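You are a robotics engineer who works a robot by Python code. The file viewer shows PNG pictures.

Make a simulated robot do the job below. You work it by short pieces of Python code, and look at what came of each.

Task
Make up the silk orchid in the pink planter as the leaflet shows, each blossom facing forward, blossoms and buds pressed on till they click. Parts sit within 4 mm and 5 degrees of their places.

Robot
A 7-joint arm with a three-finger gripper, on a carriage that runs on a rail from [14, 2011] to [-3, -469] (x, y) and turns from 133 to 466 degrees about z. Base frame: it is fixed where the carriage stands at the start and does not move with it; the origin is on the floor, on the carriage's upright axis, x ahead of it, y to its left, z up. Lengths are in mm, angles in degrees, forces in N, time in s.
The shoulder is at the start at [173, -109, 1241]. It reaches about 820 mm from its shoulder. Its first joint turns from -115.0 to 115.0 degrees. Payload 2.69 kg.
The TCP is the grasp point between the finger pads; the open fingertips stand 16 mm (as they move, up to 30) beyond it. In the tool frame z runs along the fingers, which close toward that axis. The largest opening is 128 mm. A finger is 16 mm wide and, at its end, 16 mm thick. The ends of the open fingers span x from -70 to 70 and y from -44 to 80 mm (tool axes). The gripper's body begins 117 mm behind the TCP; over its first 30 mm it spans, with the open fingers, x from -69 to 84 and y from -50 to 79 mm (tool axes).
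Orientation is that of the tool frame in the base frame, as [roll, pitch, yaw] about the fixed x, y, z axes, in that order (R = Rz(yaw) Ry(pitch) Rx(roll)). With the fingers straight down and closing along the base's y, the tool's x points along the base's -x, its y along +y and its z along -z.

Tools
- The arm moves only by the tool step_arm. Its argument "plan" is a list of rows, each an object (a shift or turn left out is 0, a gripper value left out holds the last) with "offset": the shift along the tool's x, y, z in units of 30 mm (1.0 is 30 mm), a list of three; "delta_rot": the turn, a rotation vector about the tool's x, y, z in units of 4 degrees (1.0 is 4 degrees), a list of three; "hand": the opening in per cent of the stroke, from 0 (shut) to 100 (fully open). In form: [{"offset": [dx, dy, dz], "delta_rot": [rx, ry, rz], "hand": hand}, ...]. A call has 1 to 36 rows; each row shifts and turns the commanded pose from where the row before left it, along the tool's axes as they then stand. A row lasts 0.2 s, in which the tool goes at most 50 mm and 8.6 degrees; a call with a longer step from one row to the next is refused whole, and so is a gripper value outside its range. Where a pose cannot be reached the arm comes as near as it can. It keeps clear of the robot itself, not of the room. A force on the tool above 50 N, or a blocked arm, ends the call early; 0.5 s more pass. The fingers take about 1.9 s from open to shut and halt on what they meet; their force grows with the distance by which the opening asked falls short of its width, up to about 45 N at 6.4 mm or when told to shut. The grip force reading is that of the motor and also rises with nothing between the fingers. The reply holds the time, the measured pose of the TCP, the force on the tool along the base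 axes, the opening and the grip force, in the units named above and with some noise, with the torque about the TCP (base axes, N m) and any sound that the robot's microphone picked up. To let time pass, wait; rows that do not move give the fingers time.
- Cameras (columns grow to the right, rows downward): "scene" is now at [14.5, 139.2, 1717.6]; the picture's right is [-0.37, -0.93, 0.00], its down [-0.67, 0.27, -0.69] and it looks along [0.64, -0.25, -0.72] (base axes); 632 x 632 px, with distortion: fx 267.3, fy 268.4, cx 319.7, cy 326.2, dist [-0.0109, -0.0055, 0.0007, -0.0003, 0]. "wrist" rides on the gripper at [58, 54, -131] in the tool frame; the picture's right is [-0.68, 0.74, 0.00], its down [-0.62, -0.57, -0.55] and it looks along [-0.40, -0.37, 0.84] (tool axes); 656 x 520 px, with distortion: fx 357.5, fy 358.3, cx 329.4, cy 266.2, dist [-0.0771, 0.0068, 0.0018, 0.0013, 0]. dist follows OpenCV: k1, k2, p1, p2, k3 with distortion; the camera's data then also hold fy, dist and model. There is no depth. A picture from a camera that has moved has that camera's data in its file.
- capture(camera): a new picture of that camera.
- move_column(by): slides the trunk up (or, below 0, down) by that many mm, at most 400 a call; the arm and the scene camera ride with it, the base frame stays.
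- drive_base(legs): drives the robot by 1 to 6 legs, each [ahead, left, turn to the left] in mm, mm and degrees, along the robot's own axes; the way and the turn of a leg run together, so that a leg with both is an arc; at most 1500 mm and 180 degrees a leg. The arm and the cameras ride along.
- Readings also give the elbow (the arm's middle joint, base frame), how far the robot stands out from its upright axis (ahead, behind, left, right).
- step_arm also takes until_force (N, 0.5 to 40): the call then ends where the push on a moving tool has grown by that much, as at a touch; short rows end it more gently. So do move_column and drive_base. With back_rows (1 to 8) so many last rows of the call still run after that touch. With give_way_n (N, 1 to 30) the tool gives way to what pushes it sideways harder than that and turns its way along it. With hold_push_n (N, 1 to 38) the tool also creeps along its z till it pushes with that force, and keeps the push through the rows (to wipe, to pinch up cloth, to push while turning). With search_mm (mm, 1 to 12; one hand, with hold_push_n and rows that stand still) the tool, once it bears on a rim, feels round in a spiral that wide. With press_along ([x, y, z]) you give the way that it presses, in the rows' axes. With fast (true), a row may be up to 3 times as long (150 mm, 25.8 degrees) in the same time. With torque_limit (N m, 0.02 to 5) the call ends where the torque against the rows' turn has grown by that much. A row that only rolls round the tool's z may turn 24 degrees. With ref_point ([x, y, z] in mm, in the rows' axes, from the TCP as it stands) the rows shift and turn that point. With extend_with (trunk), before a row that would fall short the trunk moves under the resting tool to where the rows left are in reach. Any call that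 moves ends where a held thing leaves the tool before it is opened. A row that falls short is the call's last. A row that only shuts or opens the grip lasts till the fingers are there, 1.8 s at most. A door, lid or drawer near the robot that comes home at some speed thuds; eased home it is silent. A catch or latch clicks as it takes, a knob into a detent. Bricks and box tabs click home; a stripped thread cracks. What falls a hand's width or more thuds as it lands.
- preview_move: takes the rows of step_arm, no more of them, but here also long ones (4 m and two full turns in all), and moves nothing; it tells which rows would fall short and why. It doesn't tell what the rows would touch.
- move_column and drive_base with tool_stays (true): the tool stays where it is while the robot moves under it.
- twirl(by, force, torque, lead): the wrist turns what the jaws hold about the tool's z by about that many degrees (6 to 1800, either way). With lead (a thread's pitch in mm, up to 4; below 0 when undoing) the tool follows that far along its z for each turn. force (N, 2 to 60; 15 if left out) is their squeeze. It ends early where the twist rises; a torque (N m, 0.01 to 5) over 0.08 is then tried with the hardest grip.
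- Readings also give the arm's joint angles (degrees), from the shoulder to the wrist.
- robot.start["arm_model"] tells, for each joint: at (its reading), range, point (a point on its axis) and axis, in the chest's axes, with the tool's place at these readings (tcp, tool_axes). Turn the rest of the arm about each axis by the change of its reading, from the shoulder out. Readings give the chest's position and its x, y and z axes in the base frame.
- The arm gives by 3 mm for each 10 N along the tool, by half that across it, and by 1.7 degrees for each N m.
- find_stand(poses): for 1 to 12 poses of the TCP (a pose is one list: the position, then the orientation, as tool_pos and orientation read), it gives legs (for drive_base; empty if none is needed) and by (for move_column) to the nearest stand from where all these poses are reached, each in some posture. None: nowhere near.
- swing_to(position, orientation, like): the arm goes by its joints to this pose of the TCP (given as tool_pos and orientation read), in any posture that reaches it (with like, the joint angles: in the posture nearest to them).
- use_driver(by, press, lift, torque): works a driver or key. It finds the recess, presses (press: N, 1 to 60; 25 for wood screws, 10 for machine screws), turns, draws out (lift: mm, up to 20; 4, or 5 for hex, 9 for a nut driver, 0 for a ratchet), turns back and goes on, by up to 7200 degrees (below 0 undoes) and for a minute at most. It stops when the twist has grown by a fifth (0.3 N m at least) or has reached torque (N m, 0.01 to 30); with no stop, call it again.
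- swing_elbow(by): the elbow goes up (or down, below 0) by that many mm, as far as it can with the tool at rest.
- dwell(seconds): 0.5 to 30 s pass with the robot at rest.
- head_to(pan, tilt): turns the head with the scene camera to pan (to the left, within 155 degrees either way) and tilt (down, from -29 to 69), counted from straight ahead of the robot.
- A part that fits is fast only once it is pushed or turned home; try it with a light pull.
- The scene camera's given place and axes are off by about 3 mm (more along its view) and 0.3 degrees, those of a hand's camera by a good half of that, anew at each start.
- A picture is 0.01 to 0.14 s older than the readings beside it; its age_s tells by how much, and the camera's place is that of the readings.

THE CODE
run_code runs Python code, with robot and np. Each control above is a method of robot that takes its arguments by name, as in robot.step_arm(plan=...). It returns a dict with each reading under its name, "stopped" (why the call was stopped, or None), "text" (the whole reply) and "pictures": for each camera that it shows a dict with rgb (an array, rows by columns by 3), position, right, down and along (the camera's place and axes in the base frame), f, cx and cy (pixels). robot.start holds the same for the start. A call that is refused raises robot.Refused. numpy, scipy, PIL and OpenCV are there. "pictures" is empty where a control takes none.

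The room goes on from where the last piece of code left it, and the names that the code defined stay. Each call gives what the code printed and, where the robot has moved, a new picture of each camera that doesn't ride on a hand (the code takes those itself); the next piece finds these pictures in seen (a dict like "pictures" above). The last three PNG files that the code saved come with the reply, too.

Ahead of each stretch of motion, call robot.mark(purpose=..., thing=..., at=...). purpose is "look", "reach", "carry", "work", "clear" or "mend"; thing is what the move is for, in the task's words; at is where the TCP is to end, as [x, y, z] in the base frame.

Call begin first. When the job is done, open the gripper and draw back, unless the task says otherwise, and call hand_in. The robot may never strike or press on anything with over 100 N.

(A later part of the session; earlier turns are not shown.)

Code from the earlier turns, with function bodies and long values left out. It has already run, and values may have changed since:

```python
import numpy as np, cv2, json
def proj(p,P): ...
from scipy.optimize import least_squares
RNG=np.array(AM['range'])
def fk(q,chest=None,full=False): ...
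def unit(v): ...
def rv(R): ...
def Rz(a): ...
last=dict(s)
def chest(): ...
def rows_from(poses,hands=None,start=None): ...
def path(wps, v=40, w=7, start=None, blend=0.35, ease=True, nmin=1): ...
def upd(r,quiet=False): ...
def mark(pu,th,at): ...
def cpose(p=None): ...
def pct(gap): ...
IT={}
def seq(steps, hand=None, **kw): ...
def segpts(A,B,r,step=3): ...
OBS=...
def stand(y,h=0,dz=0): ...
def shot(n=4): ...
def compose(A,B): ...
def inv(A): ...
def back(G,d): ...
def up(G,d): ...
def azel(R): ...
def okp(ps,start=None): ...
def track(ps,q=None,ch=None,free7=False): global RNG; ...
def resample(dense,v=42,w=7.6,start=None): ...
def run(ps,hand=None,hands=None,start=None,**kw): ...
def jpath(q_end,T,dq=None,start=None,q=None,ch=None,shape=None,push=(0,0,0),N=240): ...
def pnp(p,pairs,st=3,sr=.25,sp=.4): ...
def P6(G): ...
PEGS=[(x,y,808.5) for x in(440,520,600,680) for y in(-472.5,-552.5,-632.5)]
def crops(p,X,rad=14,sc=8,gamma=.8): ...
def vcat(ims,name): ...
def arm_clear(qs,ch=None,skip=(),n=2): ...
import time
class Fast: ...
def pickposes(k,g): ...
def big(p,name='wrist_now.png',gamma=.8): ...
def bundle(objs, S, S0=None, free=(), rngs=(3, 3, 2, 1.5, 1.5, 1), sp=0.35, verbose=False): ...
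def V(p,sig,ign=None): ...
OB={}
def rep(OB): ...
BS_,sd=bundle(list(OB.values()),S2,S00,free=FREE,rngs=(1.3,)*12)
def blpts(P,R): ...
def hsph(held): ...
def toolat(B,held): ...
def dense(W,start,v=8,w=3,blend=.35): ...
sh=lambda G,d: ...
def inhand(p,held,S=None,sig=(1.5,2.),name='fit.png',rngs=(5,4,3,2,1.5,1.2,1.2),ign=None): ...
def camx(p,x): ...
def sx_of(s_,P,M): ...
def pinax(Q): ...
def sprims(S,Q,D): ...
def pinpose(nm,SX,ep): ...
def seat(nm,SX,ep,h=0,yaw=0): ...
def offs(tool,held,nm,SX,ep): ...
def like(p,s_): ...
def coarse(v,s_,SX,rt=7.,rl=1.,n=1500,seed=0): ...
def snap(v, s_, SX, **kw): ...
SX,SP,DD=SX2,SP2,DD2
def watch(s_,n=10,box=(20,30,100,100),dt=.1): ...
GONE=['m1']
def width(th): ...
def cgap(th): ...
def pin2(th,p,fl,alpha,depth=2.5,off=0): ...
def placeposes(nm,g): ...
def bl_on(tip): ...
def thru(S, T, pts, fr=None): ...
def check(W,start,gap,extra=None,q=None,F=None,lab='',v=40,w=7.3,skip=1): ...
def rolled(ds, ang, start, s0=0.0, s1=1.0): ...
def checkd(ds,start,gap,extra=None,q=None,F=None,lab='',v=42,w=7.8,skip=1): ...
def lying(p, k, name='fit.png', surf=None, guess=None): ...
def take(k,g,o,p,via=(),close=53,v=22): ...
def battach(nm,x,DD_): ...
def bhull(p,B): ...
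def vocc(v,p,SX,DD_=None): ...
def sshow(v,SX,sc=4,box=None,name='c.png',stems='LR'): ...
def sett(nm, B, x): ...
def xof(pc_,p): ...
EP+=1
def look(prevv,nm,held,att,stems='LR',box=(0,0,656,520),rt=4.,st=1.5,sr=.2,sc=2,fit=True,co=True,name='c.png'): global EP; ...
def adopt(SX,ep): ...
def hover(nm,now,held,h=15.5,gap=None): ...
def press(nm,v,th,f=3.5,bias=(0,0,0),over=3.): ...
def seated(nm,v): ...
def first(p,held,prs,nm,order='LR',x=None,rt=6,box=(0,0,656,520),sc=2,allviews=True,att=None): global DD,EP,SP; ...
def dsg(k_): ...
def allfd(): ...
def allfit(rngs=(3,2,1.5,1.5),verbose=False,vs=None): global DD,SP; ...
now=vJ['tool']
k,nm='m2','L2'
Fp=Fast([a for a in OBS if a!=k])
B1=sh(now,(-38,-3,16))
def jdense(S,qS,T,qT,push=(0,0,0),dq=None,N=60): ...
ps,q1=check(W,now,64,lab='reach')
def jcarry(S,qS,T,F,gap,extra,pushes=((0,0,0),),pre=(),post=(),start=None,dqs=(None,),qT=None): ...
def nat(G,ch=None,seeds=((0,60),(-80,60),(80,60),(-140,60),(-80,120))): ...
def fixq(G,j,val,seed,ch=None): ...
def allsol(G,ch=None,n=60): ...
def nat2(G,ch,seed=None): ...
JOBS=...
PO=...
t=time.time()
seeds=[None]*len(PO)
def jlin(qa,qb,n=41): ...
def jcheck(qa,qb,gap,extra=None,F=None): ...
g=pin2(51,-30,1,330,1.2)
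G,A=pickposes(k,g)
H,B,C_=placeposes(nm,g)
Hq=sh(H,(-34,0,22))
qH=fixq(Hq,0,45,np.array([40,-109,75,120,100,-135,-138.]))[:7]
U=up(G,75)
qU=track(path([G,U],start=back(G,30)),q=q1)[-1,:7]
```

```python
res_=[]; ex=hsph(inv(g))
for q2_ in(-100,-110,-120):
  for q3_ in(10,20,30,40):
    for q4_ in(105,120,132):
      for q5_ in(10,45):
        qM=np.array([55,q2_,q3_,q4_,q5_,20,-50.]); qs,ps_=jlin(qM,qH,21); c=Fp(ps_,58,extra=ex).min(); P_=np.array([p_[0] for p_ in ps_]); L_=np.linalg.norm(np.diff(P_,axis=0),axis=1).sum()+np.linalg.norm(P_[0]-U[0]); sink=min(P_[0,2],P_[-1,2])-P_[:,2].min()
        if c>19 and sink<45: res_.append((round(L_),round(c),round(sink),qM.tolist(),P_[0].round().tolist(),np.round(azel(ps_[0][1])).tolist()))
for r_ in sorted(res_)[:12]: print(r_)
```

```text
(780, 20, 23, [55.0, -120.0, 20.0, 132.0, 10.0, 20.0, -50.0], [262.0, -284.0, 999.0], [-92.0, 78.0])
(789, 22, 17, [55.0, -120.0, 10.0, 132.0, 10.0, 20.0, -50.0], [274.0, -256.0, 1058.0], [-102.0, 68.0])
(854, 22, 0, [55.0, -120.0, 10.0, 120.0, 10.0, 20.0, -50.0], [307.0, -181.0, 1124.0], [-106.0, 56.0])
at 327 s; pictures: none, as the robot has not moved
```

```python
T=back(G,42); W=[B1]+thru(B1,T,[(470,-290,1000),(490,-500,950)],[.3,.8])+[T]; ps,q1=check(W,now,65,lab='reach')
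mark('clear','white blossom',B1[0]); seq([{'g':66}],quiet=True); mark('reach','magenta blossom',G[0]); run(ps,hand=pct(64),start=now)
p=shot(); big(p); o=lying(p,k,guess=(p['tool'][0]-T[0])*.5); pT=p
X=np.array([[520,-552.5,808.5],[520,-472.5,808.5],[600,-552.5,808.5],[600,-632.5,808.5],[520,-632.5,808.5],[440,-552.5,808.5],[440,-632.5,808.5],[680,-552.5,808.5],[440,-472.5,808.5]]); q_=camx(p,np.r_[IT[k]['P']-o['P'],0,0,0]); U_=proj(q_,X); X=X[(U_[:,0]>10)&(U_[:,0]<646)&(U_[:,1]>10)&(U_[:,1]<510)]; print(X); vcat([crops(q_,X,rad=12,sc=8)],'d.png')
```

```text
reach 15 rows; clear [(5.7, 'L1', 'tip210', 0), (16.8, 'stemL', 'k1_210', 0), (20.6, 'pegs', 'tip330', 65), (54.3, 'table', 'tip210', 65)] of 67 
   q end [ 64. -58.  65.  80.   2.  50. -39.   0.] err 0.0 |q5|,|q7| max [41. 39.] q6 29.0 50.0 arm [(116.1, 'stemL', 'j6', 0), (128.6, 'stemR', 'j6', 4)]
t 331.2 pos [535.4, -597.4, 855.0] ori [168.7, -3.0, -171.2] F [1.0, 0.3, 0.0] T [-0.01, -0.03, -0.03] gap 64.4 gf 0.2 
 q [64.9, -57.8, 63.7, 81.7, 2.8, 48.1, -39.1] chest [-2.7, -465.9, 1206.0]  
  >> joints allow a turn about the tool's z of: [220.0, -130.0]
 cam-err [-5.69 -4.    4.22] [-0.24 -0.4  -0.12]
m2 seen P [ 549.83 -570.29  792.92] az -123.2 el 55.6 roll 32.6 | map P [ 549.07 -568.64  790.73] az -123.9 el 55.3 roll 32.6 | offset [-0.8  1.7 -2.2] rms 0.11 120 0 sd [0.19 0.07 0.55]
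[[ 520.  -552.5  808.5]
 [ 520.  -472.5  808.5]
 [ 600.  -552.5  808.5]
 [ 600.  -632.5  808.5]
 [ 520.  -632.5  808.5]
 [ 440.  -632.5  808.5]
 [ 680.  -552.5  808.5]]
[[372.8, 149.9], [505.2, 58.7], [441.4, 264.2], [331.9, 334.5], [250.0, 237.5], [144.1, 109.9], [490.8, 349.1]]
at 331 s; pictures: scene, wrist_now.png, fit.png, d.png
```

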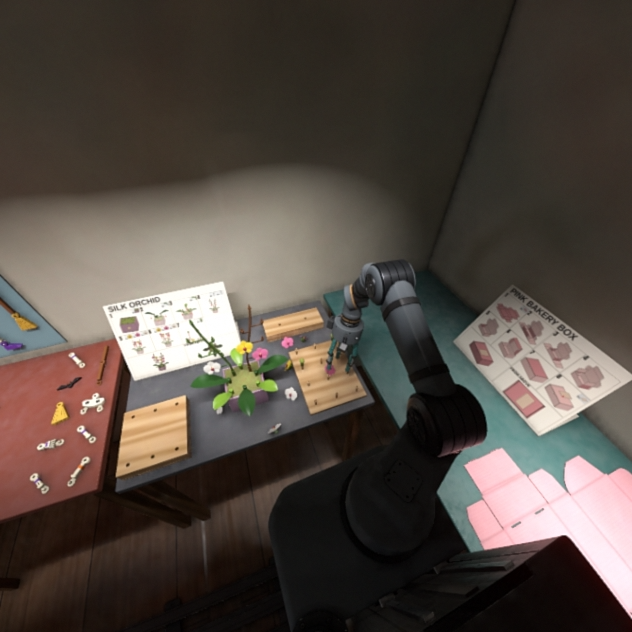

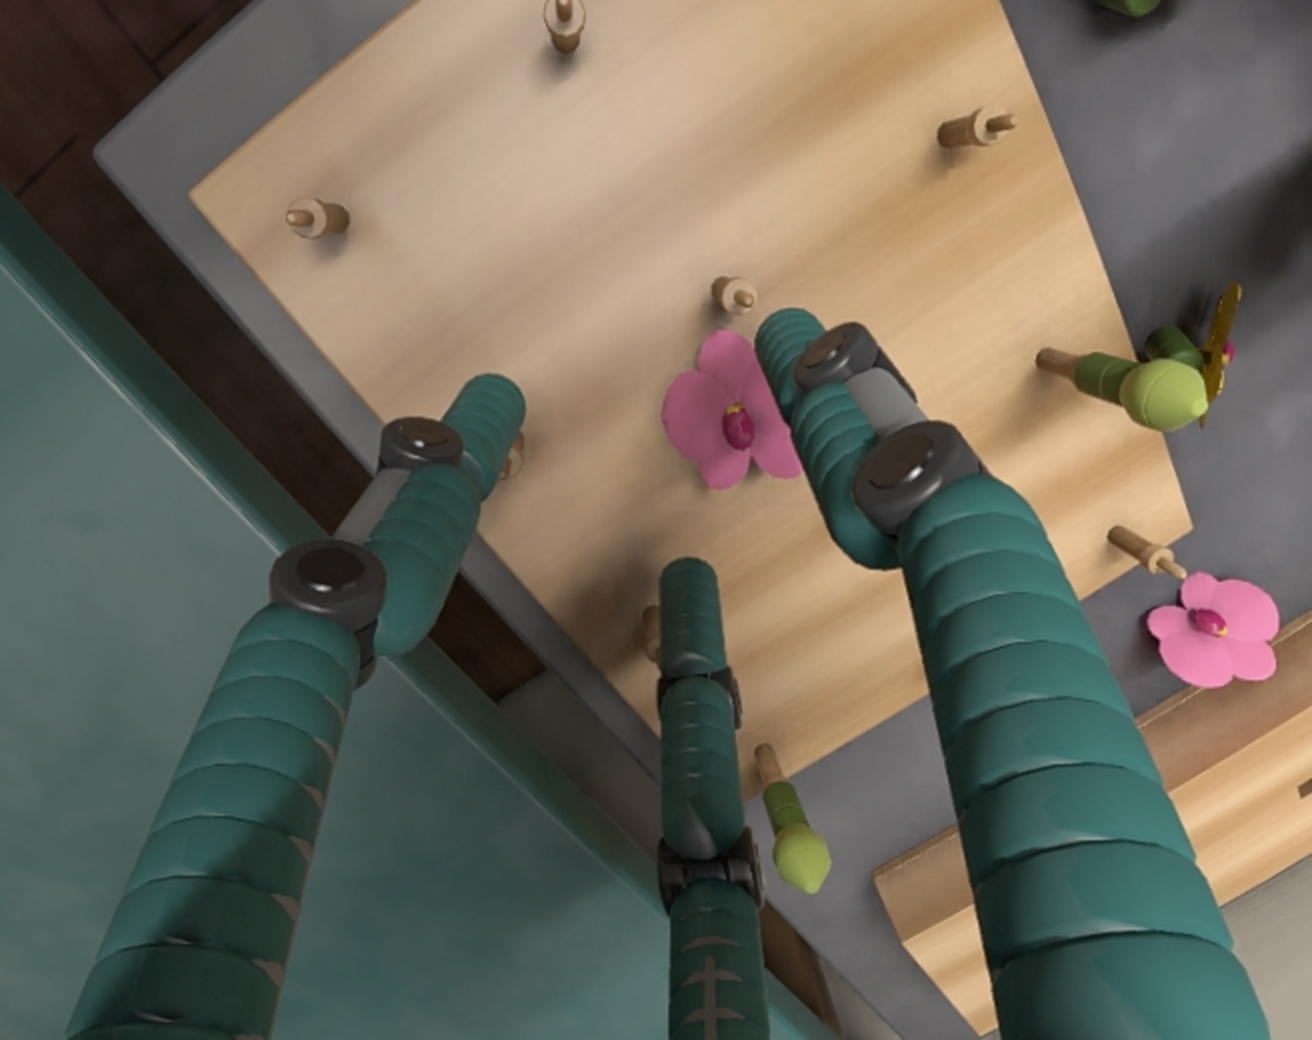

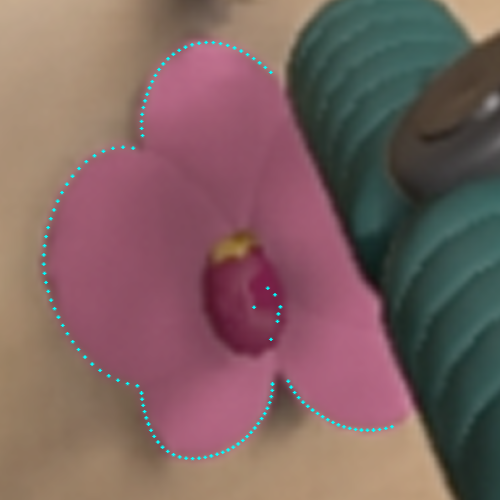

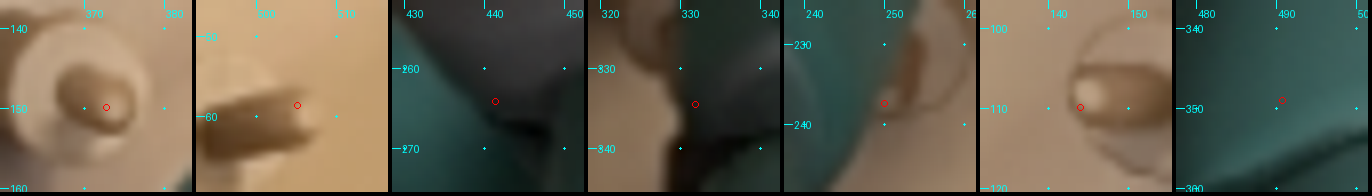

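```python
pc=pnp(p,[(X[0],(374.3,150.6)),(X[1],(507,60)),(X[5],(145.3,108.6)),((680,-472.5,808.5),(590.5,287.3))],st=4); now=pc['tool']; print(now[0],p['tool'][0]+IT[k]['P']-o['P'])
OB[k]['views'].append(V(pc,.3)); bundle([OB[k]],BS_,rngs=(2,1.5,1.2,1.2)); rep({k:OB[k]}); IT[k]['P'],IT[k]['R']=OB[k]['P'].copy(),OB[k]['R'].copy(); OBS[k]=blpts(IT[k]['P'],IT[k]['R'])
OBS['pegs']=np.concatenate([np.r_[segpts(np.array([x,y,777.]),np.array([x,y,792.]),3.3,2),[[x,y,794.8,3.5]],[[x+3*np.cos(a),y+3*np.sin(a),795,2.5] for a in np.linspace(0,6.28,10)],segpts(np.array([x,y,798.]),np.array([x,y,807.]),2,2)] for x,y,_ in PEGS]); Fp=Fast([a for a in OBS if a!=k])
G,A=pickposes(k,g); M_=back(G,15); print(Fp.why(dense([back(G,30),G],now,v=3),64.4),Fast([k]).why(dense([back(G,30),G],now,v=3),64.4,n=1))
run(path([back(G,30),M_],start=now,v=14,w=3),start=now); p=shot(); big(p); o=lying(p,k,guess=p['tool'][0]-M_[0]); q_=camx(p,np.r_[IT[k]['P']-o['P'],0,0,0]); print(q_['tool'][0]-M_[0]); vcat([crops(q_,X[[0,1,5]],rad=12,sc=8)],'d.png')
```

```text
pnp [-2.03  0.77 -2.51  0.04 -0.27  0.39] res px [-0.1 -0.2 -0.1  0.2  0.   0.   0.2 -0. ] sd [0.54 0.75 0.33]
[ 533.95 -596.95  853.86] [ 534.44 -596.54  853.95]
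m2 P [ 548.99 -568.73  790.62] az -123.9 el 55.3 roll 32.6 [(0.17, 99, 54, np.float64(1.0)), (0.09, 163, 0, np.float64(0.2)), (0.11, 175, 10, np.float64(0.1)), (0.14, 193, 25, np.float64(0.3)), (0.11, 120, 0, np.float64(0.3))]
[(0.0, 'pegs', 'tip90', 16), (0.7, 'pegboard', 'tip210', 16), (43.1, 'table', 'tip210', 9)] [(2.7, 'm2', 'tip210', 15)]
t 332.3 pos [542.1, -587.5, 826.6] ori [168.6, -3.4, -171.5] F [-0.2, -0.1, -0.2] T [0.04, 0.01, 0.02] gap 64.4 gf 0.1 
 q [62.6, -56.4, 68.6, 78.8, 4.2, 46.2, -38.2] chest [-2.2, -466.0, 1206.0]  
  >> joints allow a turn about the tool's z of: [220.0, -130.0]
 cam-err [2.32 1.15 0.85] [ 0.1   0.12 -0.61]
m2 seen P [ 549.77 -570.4   791.62] az -123.7 el 55.2 roll 32.9 | map P [ 548.99 -568.73  790.62] az -123.9 el 55.3 roll 32.6 | offset [-0.8  1.7 -1. ] rms 0.12 145 0 sd [0.14 0.04 0.38]
[ 1.54  2.83 -0.15]
[[360.4, 159.0], [514.8, 50.5], [90.4, 116.7]]
at 332 s; pictures: scene, wrist_now.png, fit.png, d.png
```

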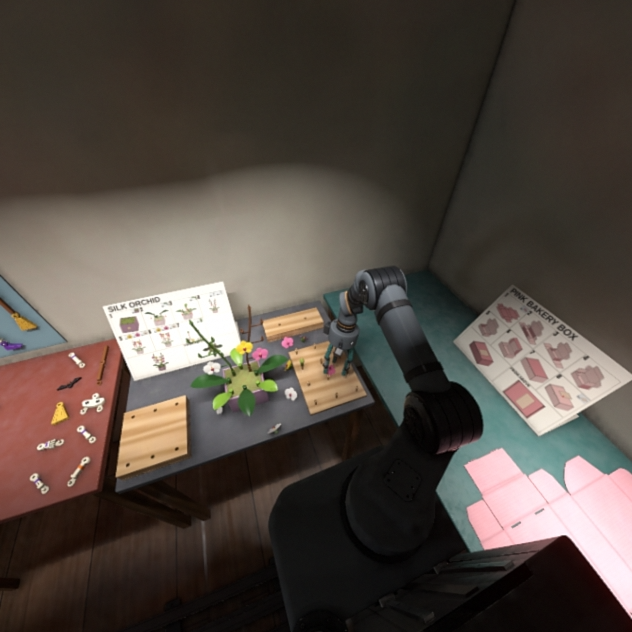

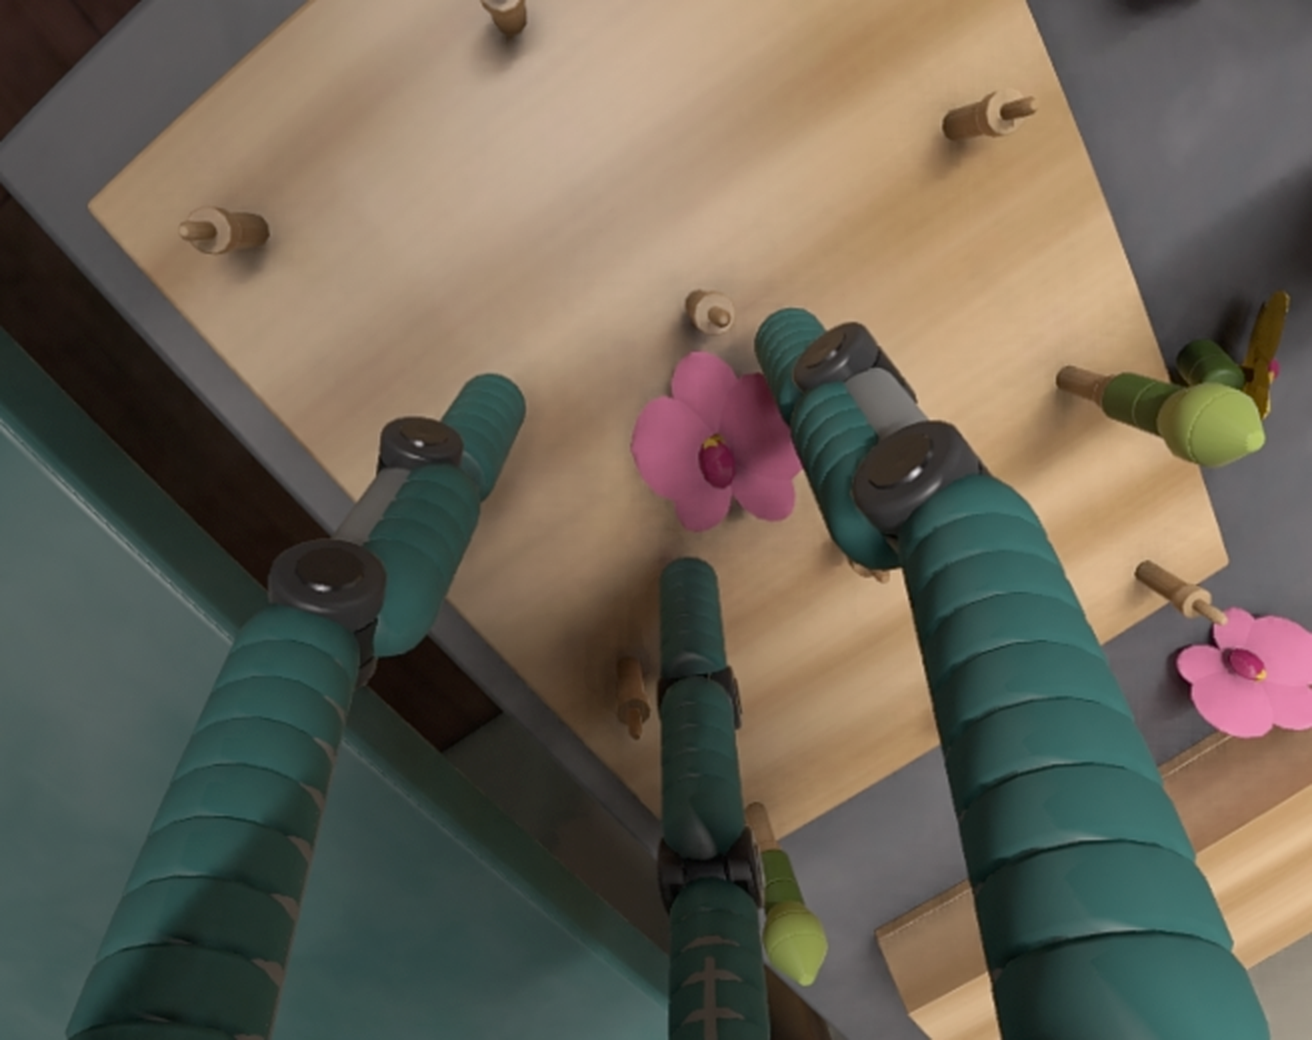

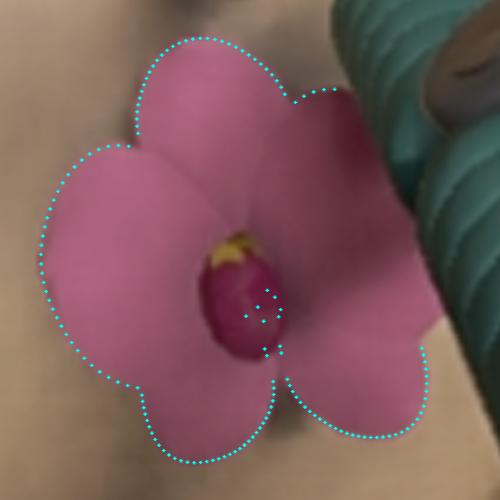

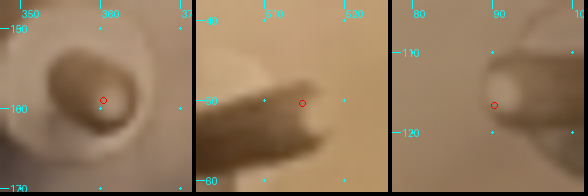

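```python
now=q_['tool']; G1=sh(G,(1.,.7,.2)); ps=path([back(G1,10),G1],start=now,v=5,w=2); r=run(ps,start=now,until_force=4)
p=shot(); o=lying(p,k,guess=p['tool'][0]-G1[0],name=None); q_=camx(p,np.r_[IT[k]['P']-o['P'],0,0,0]); print('hand off',q_['tool'][0]-G[0]); big(p)
```

```text
t 333.5 pos [542.4, -588.3, 813.2] ori [168.5, -3.3, -171.2] F [0.6, 0.5, 0.7] T [0.03, 0.04, 0.02] gap 64.4 gf 0.1 
 q [62.1, -55.8, 70.8, 77.7, 4.8, 45.0, -38.9] chest [-2.4, -466.1, 1206.0]  
  >> joints allow a turn about the tool's z of: [220.0, -130.0]
 cam-err [ 3.18 -2.34  2.11] [-0.08 -0.   -0.13]
m2 seen P [ 551.93 -571.33  792.46] az -125.5 el 55.2 roll 32.8 | map P [ 548.99 -568.73  790.62] az -123.9 el 55.3 roll 32.6 | offset [-2.9  2.6 -1.8] rms 0.14 139 0 sd [0.14 0.04 0.34]
hand off [1.24 0.96 0.47]
at 334 s; pictures: scene, wrist_now.png
```

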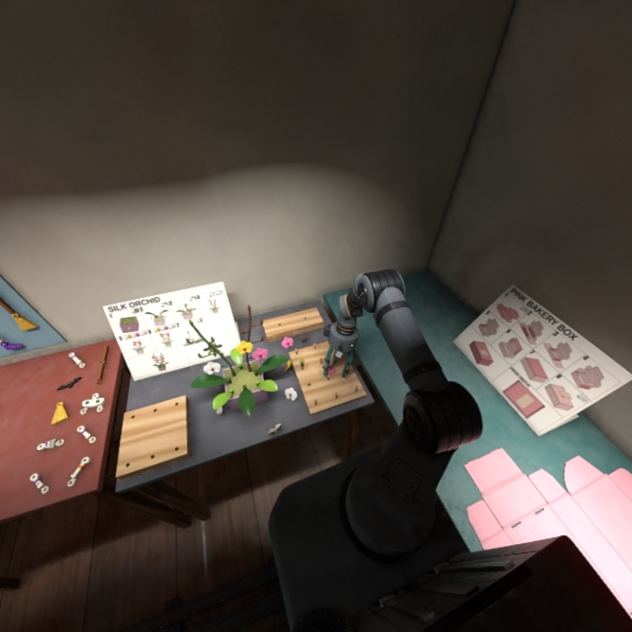

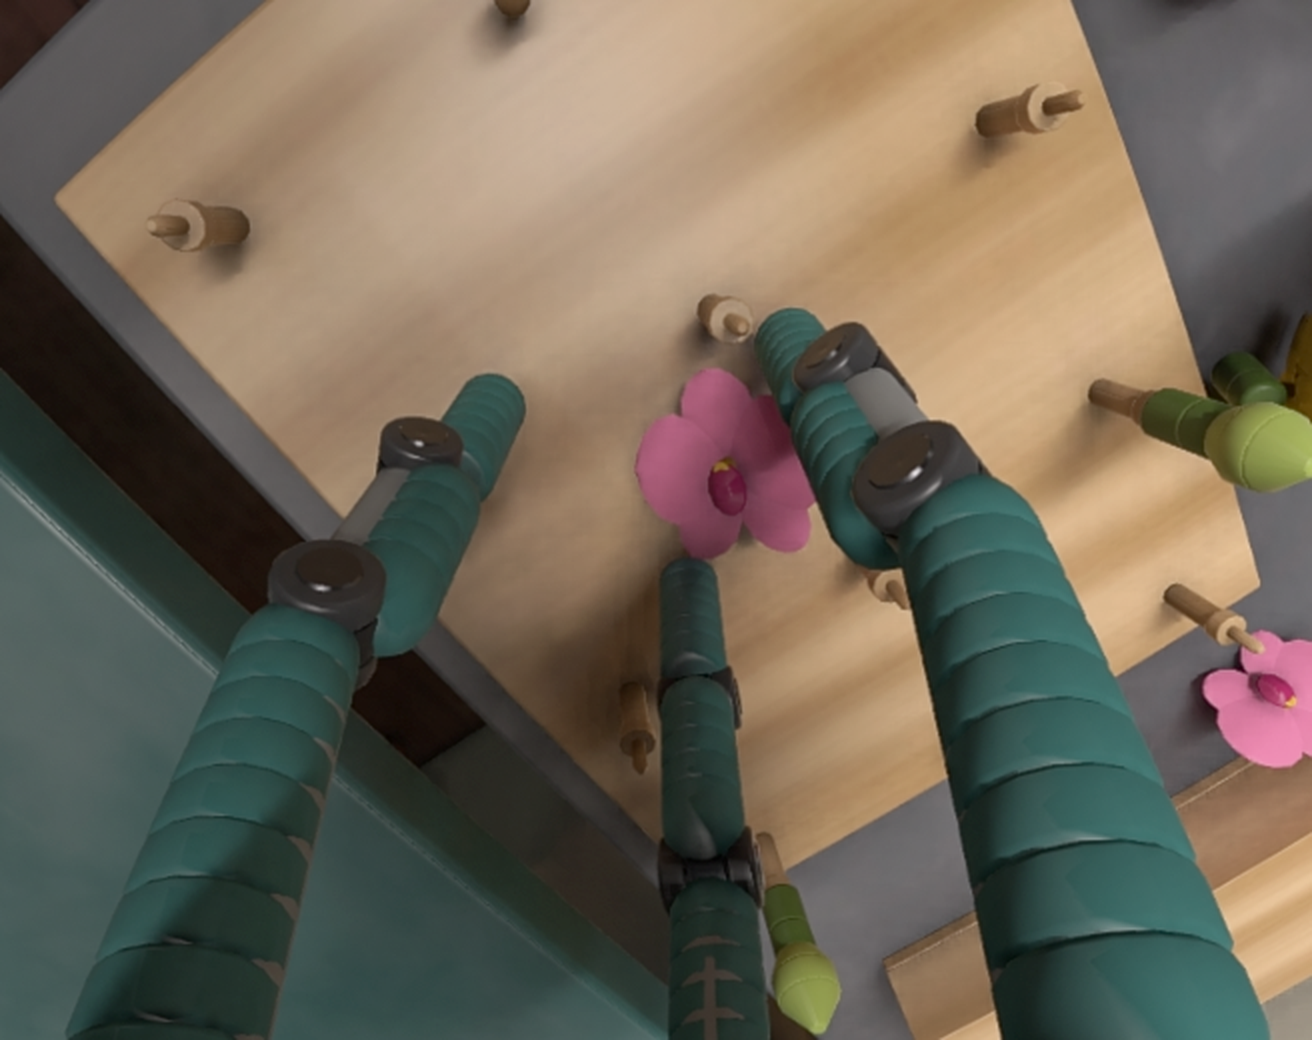

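```python
h0=compose(inv(p['tool']),(o['P'],o['R'])); seq([{'g':52.5}]); p=shot(); held=inhand(p,h0,rngs=(8,7,6,5,4,3,2,1.5,1.2,1.2),sig=(2.,2.)); big(p); pG=p; print('vs plan',held[0]-inv(g)[0],rv(inv(g)[1].T@held[1]))
```

```text
t 334.8 pos [542.3, -588.1, 813.4] ori [169.0, -3.7, -171.1] F [0.0, 0.0, 0.1] T [0.0, -0.02, 0.02] gap 57.9 gf 25.9 
 q [61.9, -55.8, 70.7, 77.8, 4.2, 44.9, -38.1] chest [-2.3, -466.1, 1206.0]  
  >> mean force: [0.19, 0.01, 0.04]
  >> joints allow a turn about the tool's z of: [220.0, -130.0]
in hand: shift [-0.57 -1.96 -0.39] turn(blossom axes) [0.12 0.46 2.61] rms 0.13 120 0 sd [0.14 0.05 0.36 0.61 0.46 0.31]
vs plan [ 0.81 -2.75 -0.01] [-0.7   0.48  1.21]
at 335 s; pictures: scene, fit.png, wrist_now.png
```

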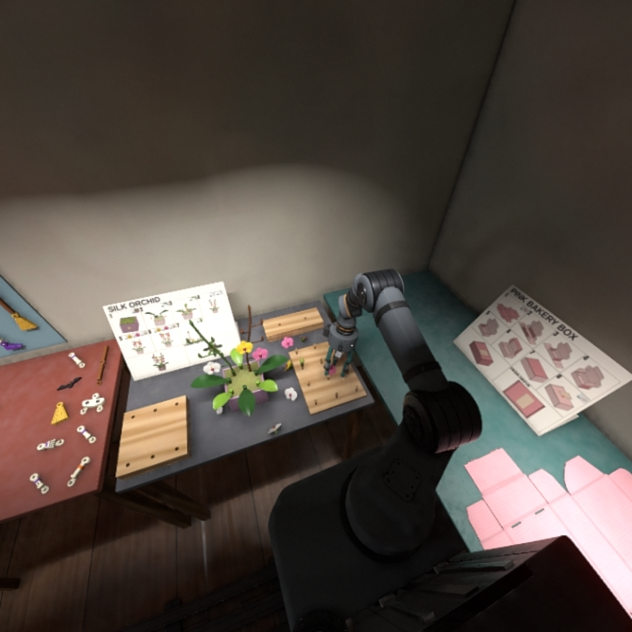

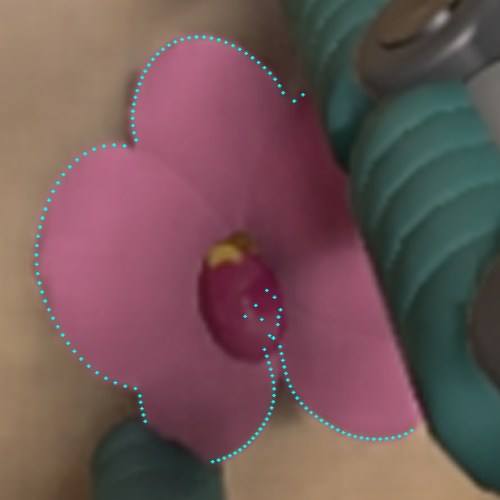

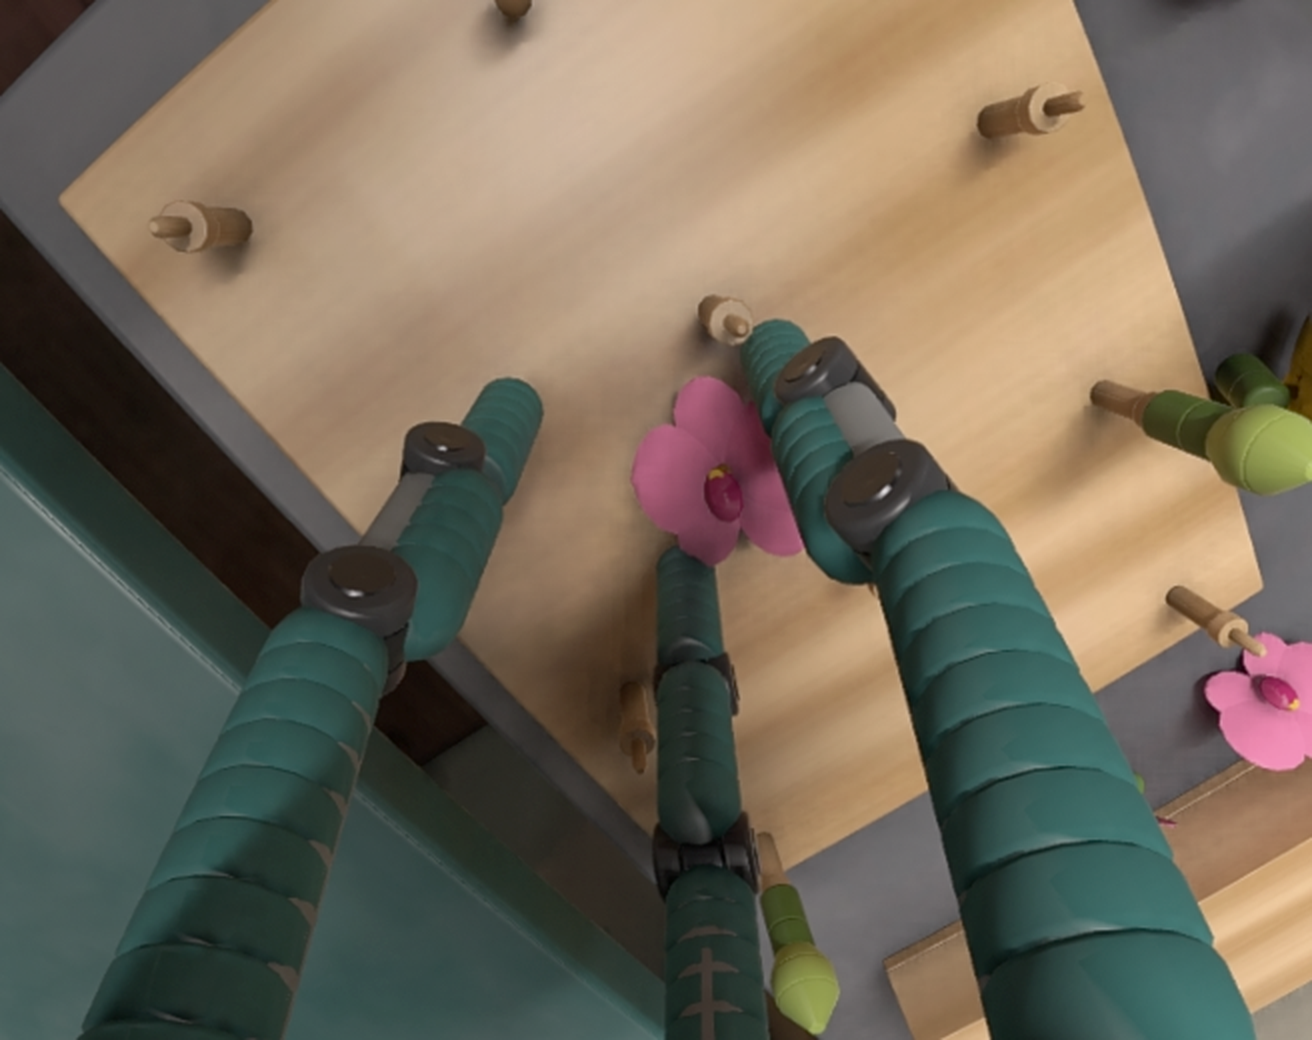

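```python
def width(th): return 49.,0.
OBS.pop('m2'); GONE.append('m2'); now=(pG['tool'][0]+[-.8,1.7,-1.5],pG['tool'][1]); H=toolat(seat(nm,SX,EP),held); Fall=Fast(list(OBS)); ex=hsph(held); print(azel(H[1]),Fall.why([up(H,h) for h in(0,8,16)],58),Fall.why([H,back(H,10),back(H,25)],63))
Hq=sh(H,(-36,0,22)); qH=fixq(Hq,0,45,np.array([40,-109,75,120,100,-135,-138.]))[:7]; qM=np.array([55,-120,14,130,12,20,-50.]); M_=fk(qM,chest()); jcheck(qM,qH,58,ex,Fall)
U=sh(back(now,50),(2,1,10)); W2=[U]+thru(U,M_,[(470,-530,960)],[.3])+[M_]; ps2,q2=check(W2,now,58,extra=ex,lab='carry'); ok=okp(ps2,now); print(ok)
if ok[0] and q2[5]>8:
    mark('carry','magenta blossom',H[0]); run(ps2,start=now); qa=np.array(last['joint angles']); jcheck(qa,qH,58,ex,Fall); p=shot(); big(p); h1=inhand(p,held)
```

```text
(np.float64(-158.4), np.float64(-7.7)) [(4.8, 'L1', 'tip210', 0), (11.8, 'stemL', 'tip210', 1), (17.9, 'R2', 'tip90', 0)] [(2.8, 'L1', 'tip210', 0), (16.2, 'R2', 'tip90', 1), (99.0, 'table', 'palm', 0)]
[  55. -120.   14.  130.   12.   20.  -50.] [  45. -115.   76.  116.  101. -134. -140.] dev 76 sink 29 [(21.2, 'stemL', 'held', 34), (23.6, 'R2', 'tip90', 34), (30.0, 'L1', 'held', 31)] [(112.5, 'leafF', 'j6', 10)] 
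    [[274, -251, 1045], [319, -200, 1031], [371, -169, 1021], [425, -159, 1015], [474, -166, 1015], [510, -183, 1021], [529, -202, 1032], [531, -214, 1042], [518, -215, 1043]]
carry 15 rows; clear [(4.7, 'pegs', 'tip90', 0), (11.1, 'pegboard', 'held', 0), (47.0, 'table', 'held', 3)] of 70 
   q end [  70. -131.   19.  121.   12.   25.  -57.    0.] err 0.0 |q5|,|q7| max [21. 68.] q6 25.0 50.0 arm [(177.8, 'bud2', 'j6', 0), (183.1, 'pegs', 'j6', 0)]
(True, 'every row is in reach')
t 338.4 pos [270.1, -257.4, 1043.9] ori [-174.5, 19.3, -83.6] F [-0.2, 0.0, -0.8] T [-0.02, -0.02, -0.01] gap 57.9 gf 25.7 
 q [54.6, -120.0, 12.8, 131.6, 11.3, 19.4, -48.6] chest [-2.6, -466.1, 1203.7]  
  >> joints allow a turn about the tool's z of: [230.0, -130.0]
 cam-err [-4.58 -5.4  -0.2 ] [-0.01 -0.25 -0.18]
[  55. -120.   13.  132.   11.   19.  -49.] [  45. -115.   76.  116.  101. -134. -140.] dev 76 sink 27 [(21.9, 'stemL', 'held', 35), (24.3, 'R2', 'tip90', 34), (30.4, 'L1', 'held', 31)] [(110.9, 'leafF', 'j6', 10)] 
    [[271, -256, 1044], [315, -204, 1031], [368, -171, 1021], [422, -159, 1015], [471, -166, 1015], [508, -182, 1021], [528, -201, 1031], [530, -214, 1041], [517, -215, 1041]]
in hand: shift [ 0.23  0.03 -0.39] turn(blossom axes) [ 0.74 -0.87  0.1 ] rms 0.15 112 0 sd [0.15 0.29 0.29 0.67 0.48 0.33]
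at 338 s; pictures: scene, wrist_now.png, fit.png
```

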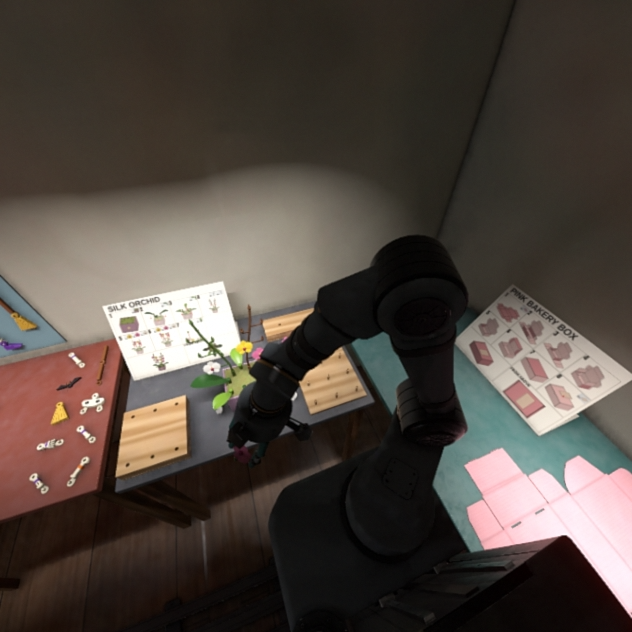

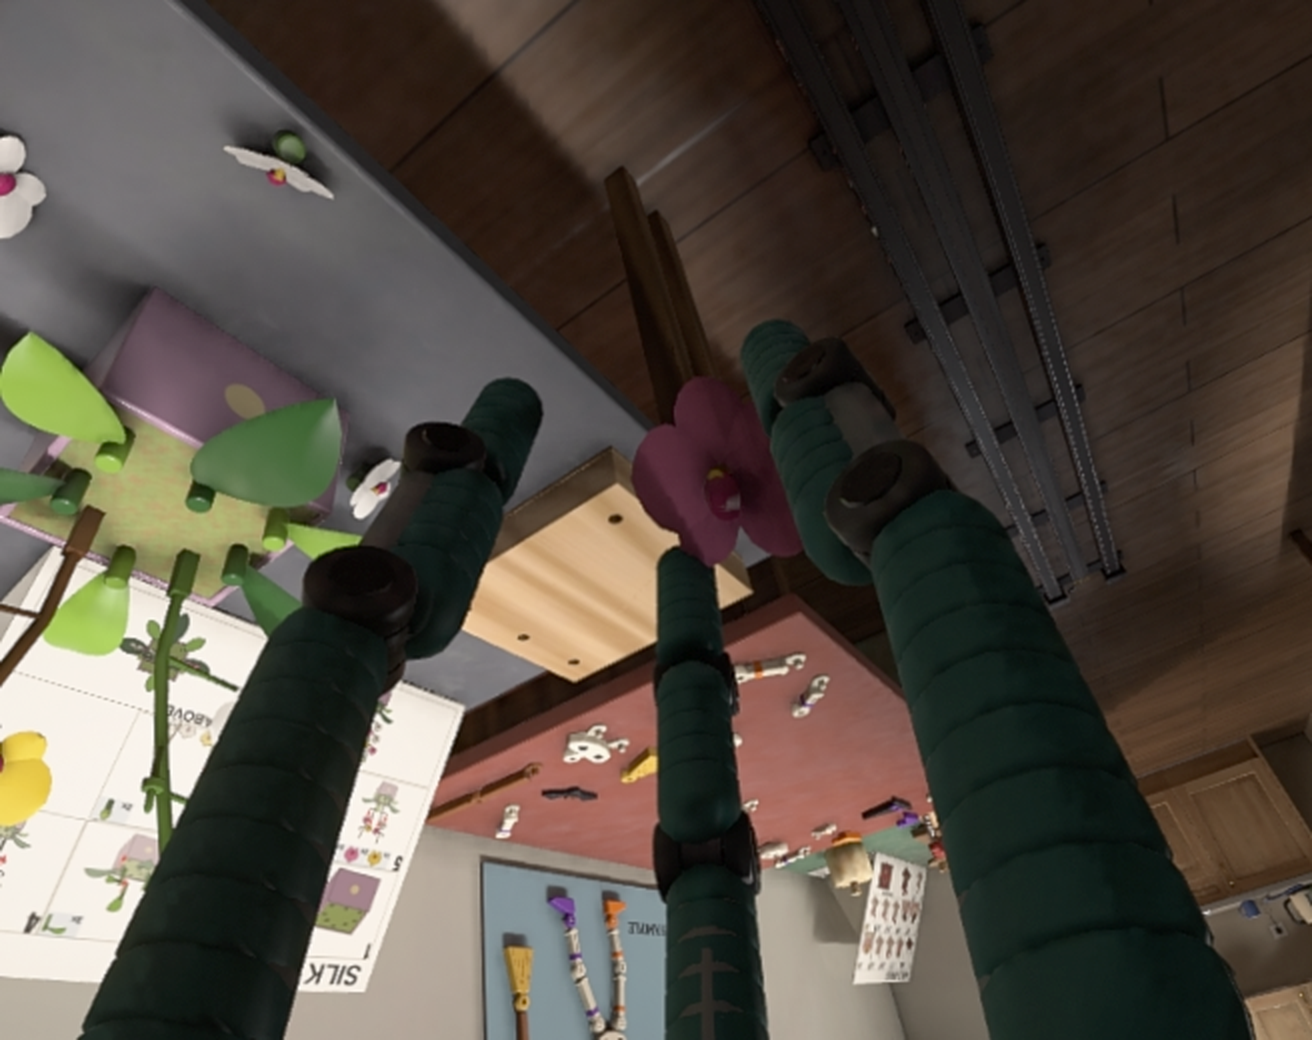

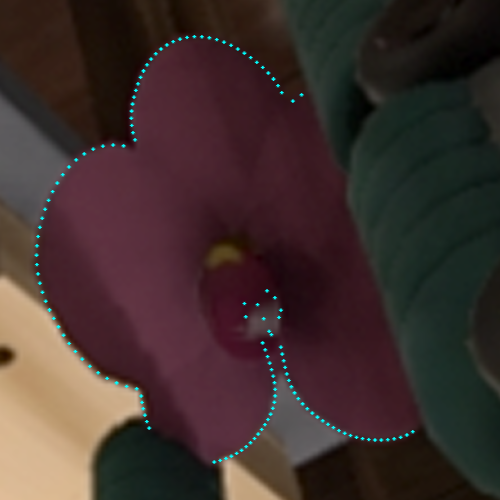

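```python
Hq=sh(H,(-44,0,22)); worst=99
for q1_ in(32,42,55):
    qH=fixq(Hq,0,q1_,np.array([40,-109,75,120,100,-135,-138.]))[:7]; jcheck(qa,qH,58,ex,Fall); worst=min(worst,Fall(jlin(qa,qH)[1],58,extra=ex).min())
qH=fixq(Hq,0,44,np.array([40,-109,75,120,100,-135,-138.]))[:7]
if worst>18:
    upd(robot.swing_to(position=P6(Hq)[:3],orientation=P6(Hq)[3:],like=[float(x) for x in qH])); p=shot(); big(p); h1=inhand(p,held); pH=p
```

```text
[  55. -120.   13.  132.   11.   19.  -49.] [  32. -106.   77.  125.  113. -142. -126.] dev 73 sink 39 [(17.6, 'R2', 'tip90', 33), (22.4, 'stemL', 'tip330', 30), (99.0, 'table', 'tip90', 0)] [(117.5, 'leafF', 'j6', 10)] 
    [[271, -256, 1044], [315, -204, 1027], [369, -175, 1013], [425, -169, 1005], [475, -181, 1005], [511, -202, 1015], [528, -220, 1030], [526, -225, 1044], [510, -215, 1043]]
[  55. -120.   13.  132.   11.   19.  -49.] [  42. -114.   76.  119.  105. -136. -137.] dev 75 sink 32 [(26.1, 'R2', 'tip90', 33), (27.2, 'stemL', 'held', 34), (99.0, 'table', 'tip90', 0)] [(117.5, 'leafF', 'j6', 10)] 
    [[271, -256, 1044], [314, -204, 1030], [366, -172, 1019], [420, -162, 1013], [468, -169, 1012], [504, -187, 1019], [523, -206, 1031], [524, -217, 1042], [510, -215, 1043]]
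[  55. -120.   13.  132.   11.   19.  -49.] [  55. -123.   76.  112.   95. -128. -148.] dev 79 sink 23 [(99.0, 'table', 'tip90', 0)] [(117.5, 'leafF', 'j6', 10)] 
    [[271, -256, 1044], [313, -204, 1033], [363, -170, 1025], [415, -155, 1021], [462, -158, 1021], [497, -172, 1026], [518, -192, 1034], [521, -208, 1042], [510, -215, 1043]]
at 338 s; pictures: none, as the robot has not moved
```

```python
upd(robot.swing_to(position=P6(Hq)[:3],orientation=P6(Hq)[3:],like=[float(x) for x in qH])); p=shot(); big(p); h1=inhand(p,held); pH=p
```

```text
Traceback (most recent call last):
  File "code301", line 1, in <module>
    upd(robot.swing_to(position=P6(Hq)[:3],orientation=P6(Hq)[3:],like=[float(x) for x in qH])); p=shot(); big(p); h1=inhand(p,held); pH=p
        ~~~~~~~~~~~~~~^^^^^^^^^^^^^^^^^^^^^^^^^^^^^^^^^^^^^^^^^^^^^^^^^^^^^^^^^^^^^^^^^^^^^^^^
Refused: it found no way there; nothing moved
at 338 s; pictures: scene
```

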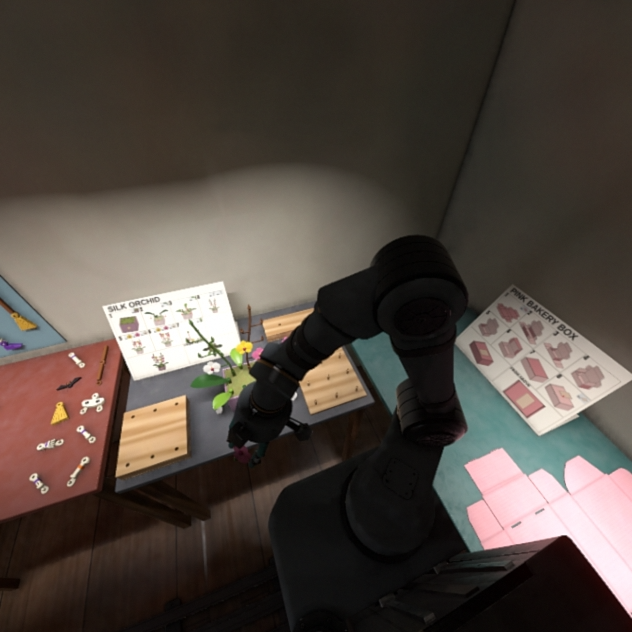

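```python
S_=cpose(); ds=jpath(qH,Hq,start=S_,q=qa,N=80); ps=resample(ds,v=42,w=7.6,start=S_); print(len(ps),okp(ps,S_)); print(okp(ps+[sh(H,(0,0,16)),H],S_))
for n_ in(6,10,14,18): print(n_,okp(ps[:n_],S_))
print(robot.preview_move(plan=rows_from(ps,start=S_)))
qs,pp=jlin(qa,qH,9)
for q_,P_ in zip(qs,pp):
    J=fk(q_,chest(),True)[2]; cam=P_[0]+P_[1]@np.array([58,54,-131.]); A_,B_=J[3],J[5]; d=B_-A_; t_=np.clip((cam-A_)@d/(d@d),0,1); print(q_.round(),'camera',cam.round(),'to forearm %.0f'%np.linalg.norm(cam-A_-t_*d),'wrist',J[5].round(),'to upper arm/shoulder %.0f'%np.linalg.norm(J[5]-J[2]))
```

```text
24 (True, 'every row is in reach')
(True, 'every row is in reach')
6 (True, 'every row is in reach')
10 (True, 'every row is in reach')
14 (True, 'every row is in reach')
18 (True, 'every row is in reach')
{'stopped': None, 'text': 'every row is in reach', 'every row is in reach': '', 'pictures': {}}
[  55. -120.   13.  132.   11.   19.  -49.] camera [ 216. -359. 1143.] to forearm 169 wrist [ 255. -350. 1307.] to upper arm/shoulder 282
[  53. -119.   21.  130.   23.    0.  -60.] camera [ 255. -323. 1106.] to forearm 169 wrist [ 261. -331. 1274.] to upper arm/shoulder 288
[  52. -119.   29.  128.   34.  -19.  -71.] camera [ 301. -299. 1075.] to forearm 169 wrist [ 266. -315. 1239.] to upper arm/shoulder 295
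[  51. -118.   36.  126.   46.  -38.  -82.] camera [ 348. -290. 1054.] to forearm 169 wrist [ 268. -303. 1202.] to upper arm/shoulder 301
[  49. -118.   44.  125.   57.  -58.  -94.] camera [ 391. -296. 1047.] to forearm 169 wrist [ 268. -296. 1163.] to upper arm/shoulder 307
[  48. -117.   52.  123.   69.  -77. -105.] camera [ 420. -309. 1055.] to forearm 169 wrist [ 266. -293. 1123.] to upper arm/shoulder 314
[  47. -117.   60.  121.   80.  -96. -116.] camera [ 430. -318. 1073.] to forearm 169 wrist [ 263. -296. 1083.] to upper arm/shoulder 320
[  45. -116.   68.  120.   92. -115. -127.] camera [ 419. -315. 1092.] to forearm 162 wrist [ 258. -304. 1044.] to upper arm/shoulder 326
[  44. -116.   76.  118.  104. -135. -138.] camera [ 391. -296. 1098.] to forearm 138 wrist [ 252. -317. 1006.] to upper arm/shoulder 332
at 338 s; pictures: scene
```

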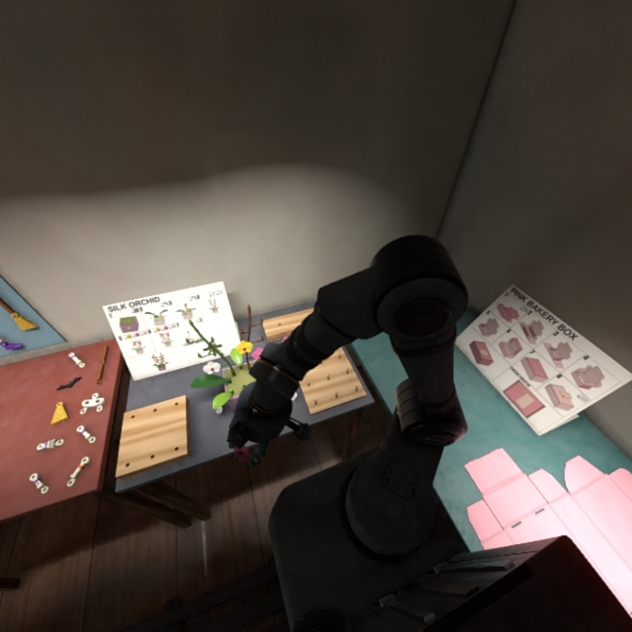

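```python
for a_ in(-30,-60,-100,-130,200,260,290):
    n_=int(abs(a_)/40)+1; print(a_,okp(ps+[(Hq[0],Hq[1]@Rz(a_*(i+1)/n_)) for i in range(n_)],S_)[1][:150])
print(track(ps)[[2,3,4,5,8,12,18,-1]].round())
```

```text
-30 every row is in reach
-60 every row is in reach
-100 would fall short: row 27 (row 27: joint 6, 7 at its end (1 is at the shoulder); short by 1.0 mm and 16.0 degrees; another posture of the arm reaches t
-130 would fall short: row 27, 28 (row 27: joint 6, 7 at its end (1 is at the shoulder); short by 0.0 mm and 16.0 degrees; another posture of the arm reach
200 every row is in reach
260 every row is in reach
290 every row is in reach
[[  51. -118.   22.  131.   28.   -6.  -64.    0.]
 [  51. -118.   26.  130.   32.  -15.  -68.    0.]
 [  51. -118.   30.  129.   37.  -24.  -73.    0.]
 [  51. -118.   33.  127.   42.  -32.  -78.    0.]
 [  51. -119.   43.  124.   55.  -53.  -92.    0.]
 [  51. -120.   53.  121.   70.  -78. -108.    0.]
 [  53. -122.   67.  116.   87. -109. -130.    0.]
 [  54. -123.   76.  112.   96. -129. -147.    0.]]
at 338 s; pictures: scene
```

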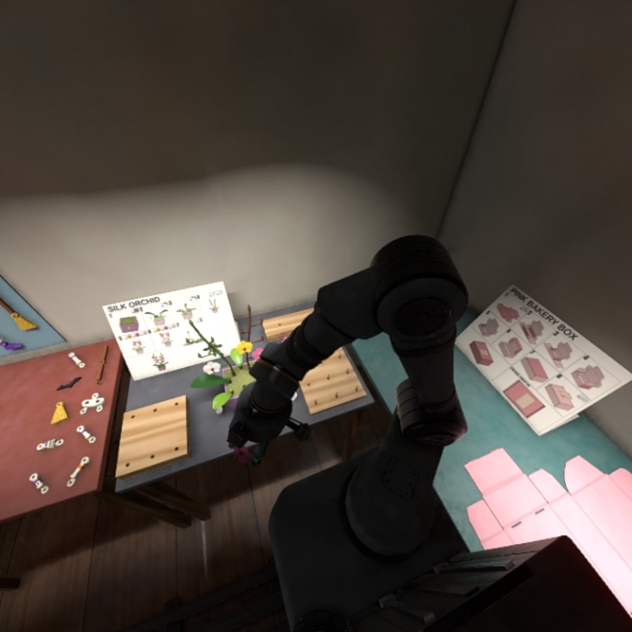

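```python
Hq=sh(H,(-34,0,22)); qH=fixq(Hq,0,44,np.array([40,-109,75,120,100,-135,-138.]))[:7]; ds=jpath(qH,Hq,start=S_,q=qa,N=80,push=(-8,0,0)); ps=resample(ds,v=42,w=7.6,start=S_); print(Fall.why(ds,58,extra=ex))
a=okp(ps+[(Hq[0],Hq[1]@Rz(290*(i+1)/8)) for i in range(8)],S_); print(a)
if a[0]: run(ps,start=S_); p=shot(); big(p); h1=inhand(p,held); pH=p
```

```text
[(24.9, 'stemL', 'held', 70), (26.2, 'R2', 'tip90', 66), (99.0, 'table', 'tip90', 0)]
(True, 'every row is in reach')
t 343.7 pos [522.8, -209.2, 1042.1] ori [67.4, -69.3, 132.9] F [0.1, -0.3, -0.7] T [0.01, 0.02, -0.01] gap 57.9 gf 26.0 
 q [50.2, -117.8, 76.3, 111.7, 95.0, -129.6, -146.6] chest [-2.2, -465.1, 1207.1]  
  >> joints allow a turn about the tool's z of: [330.0, -70.0]
 cam-err [2.84 5.51 1.58] [ 0.11 -0.04  0.18]
in hand: shift [ 0.03 -0.05  0.2 ] turn(blossom axes) [-0.45  0.07  0.41] rms 0.22 120 0 sd [0.38 0.21 0.17 0.64 0.49 0.31]
at 344 s; pictures: scene, wrist_now.png, fit.png
```

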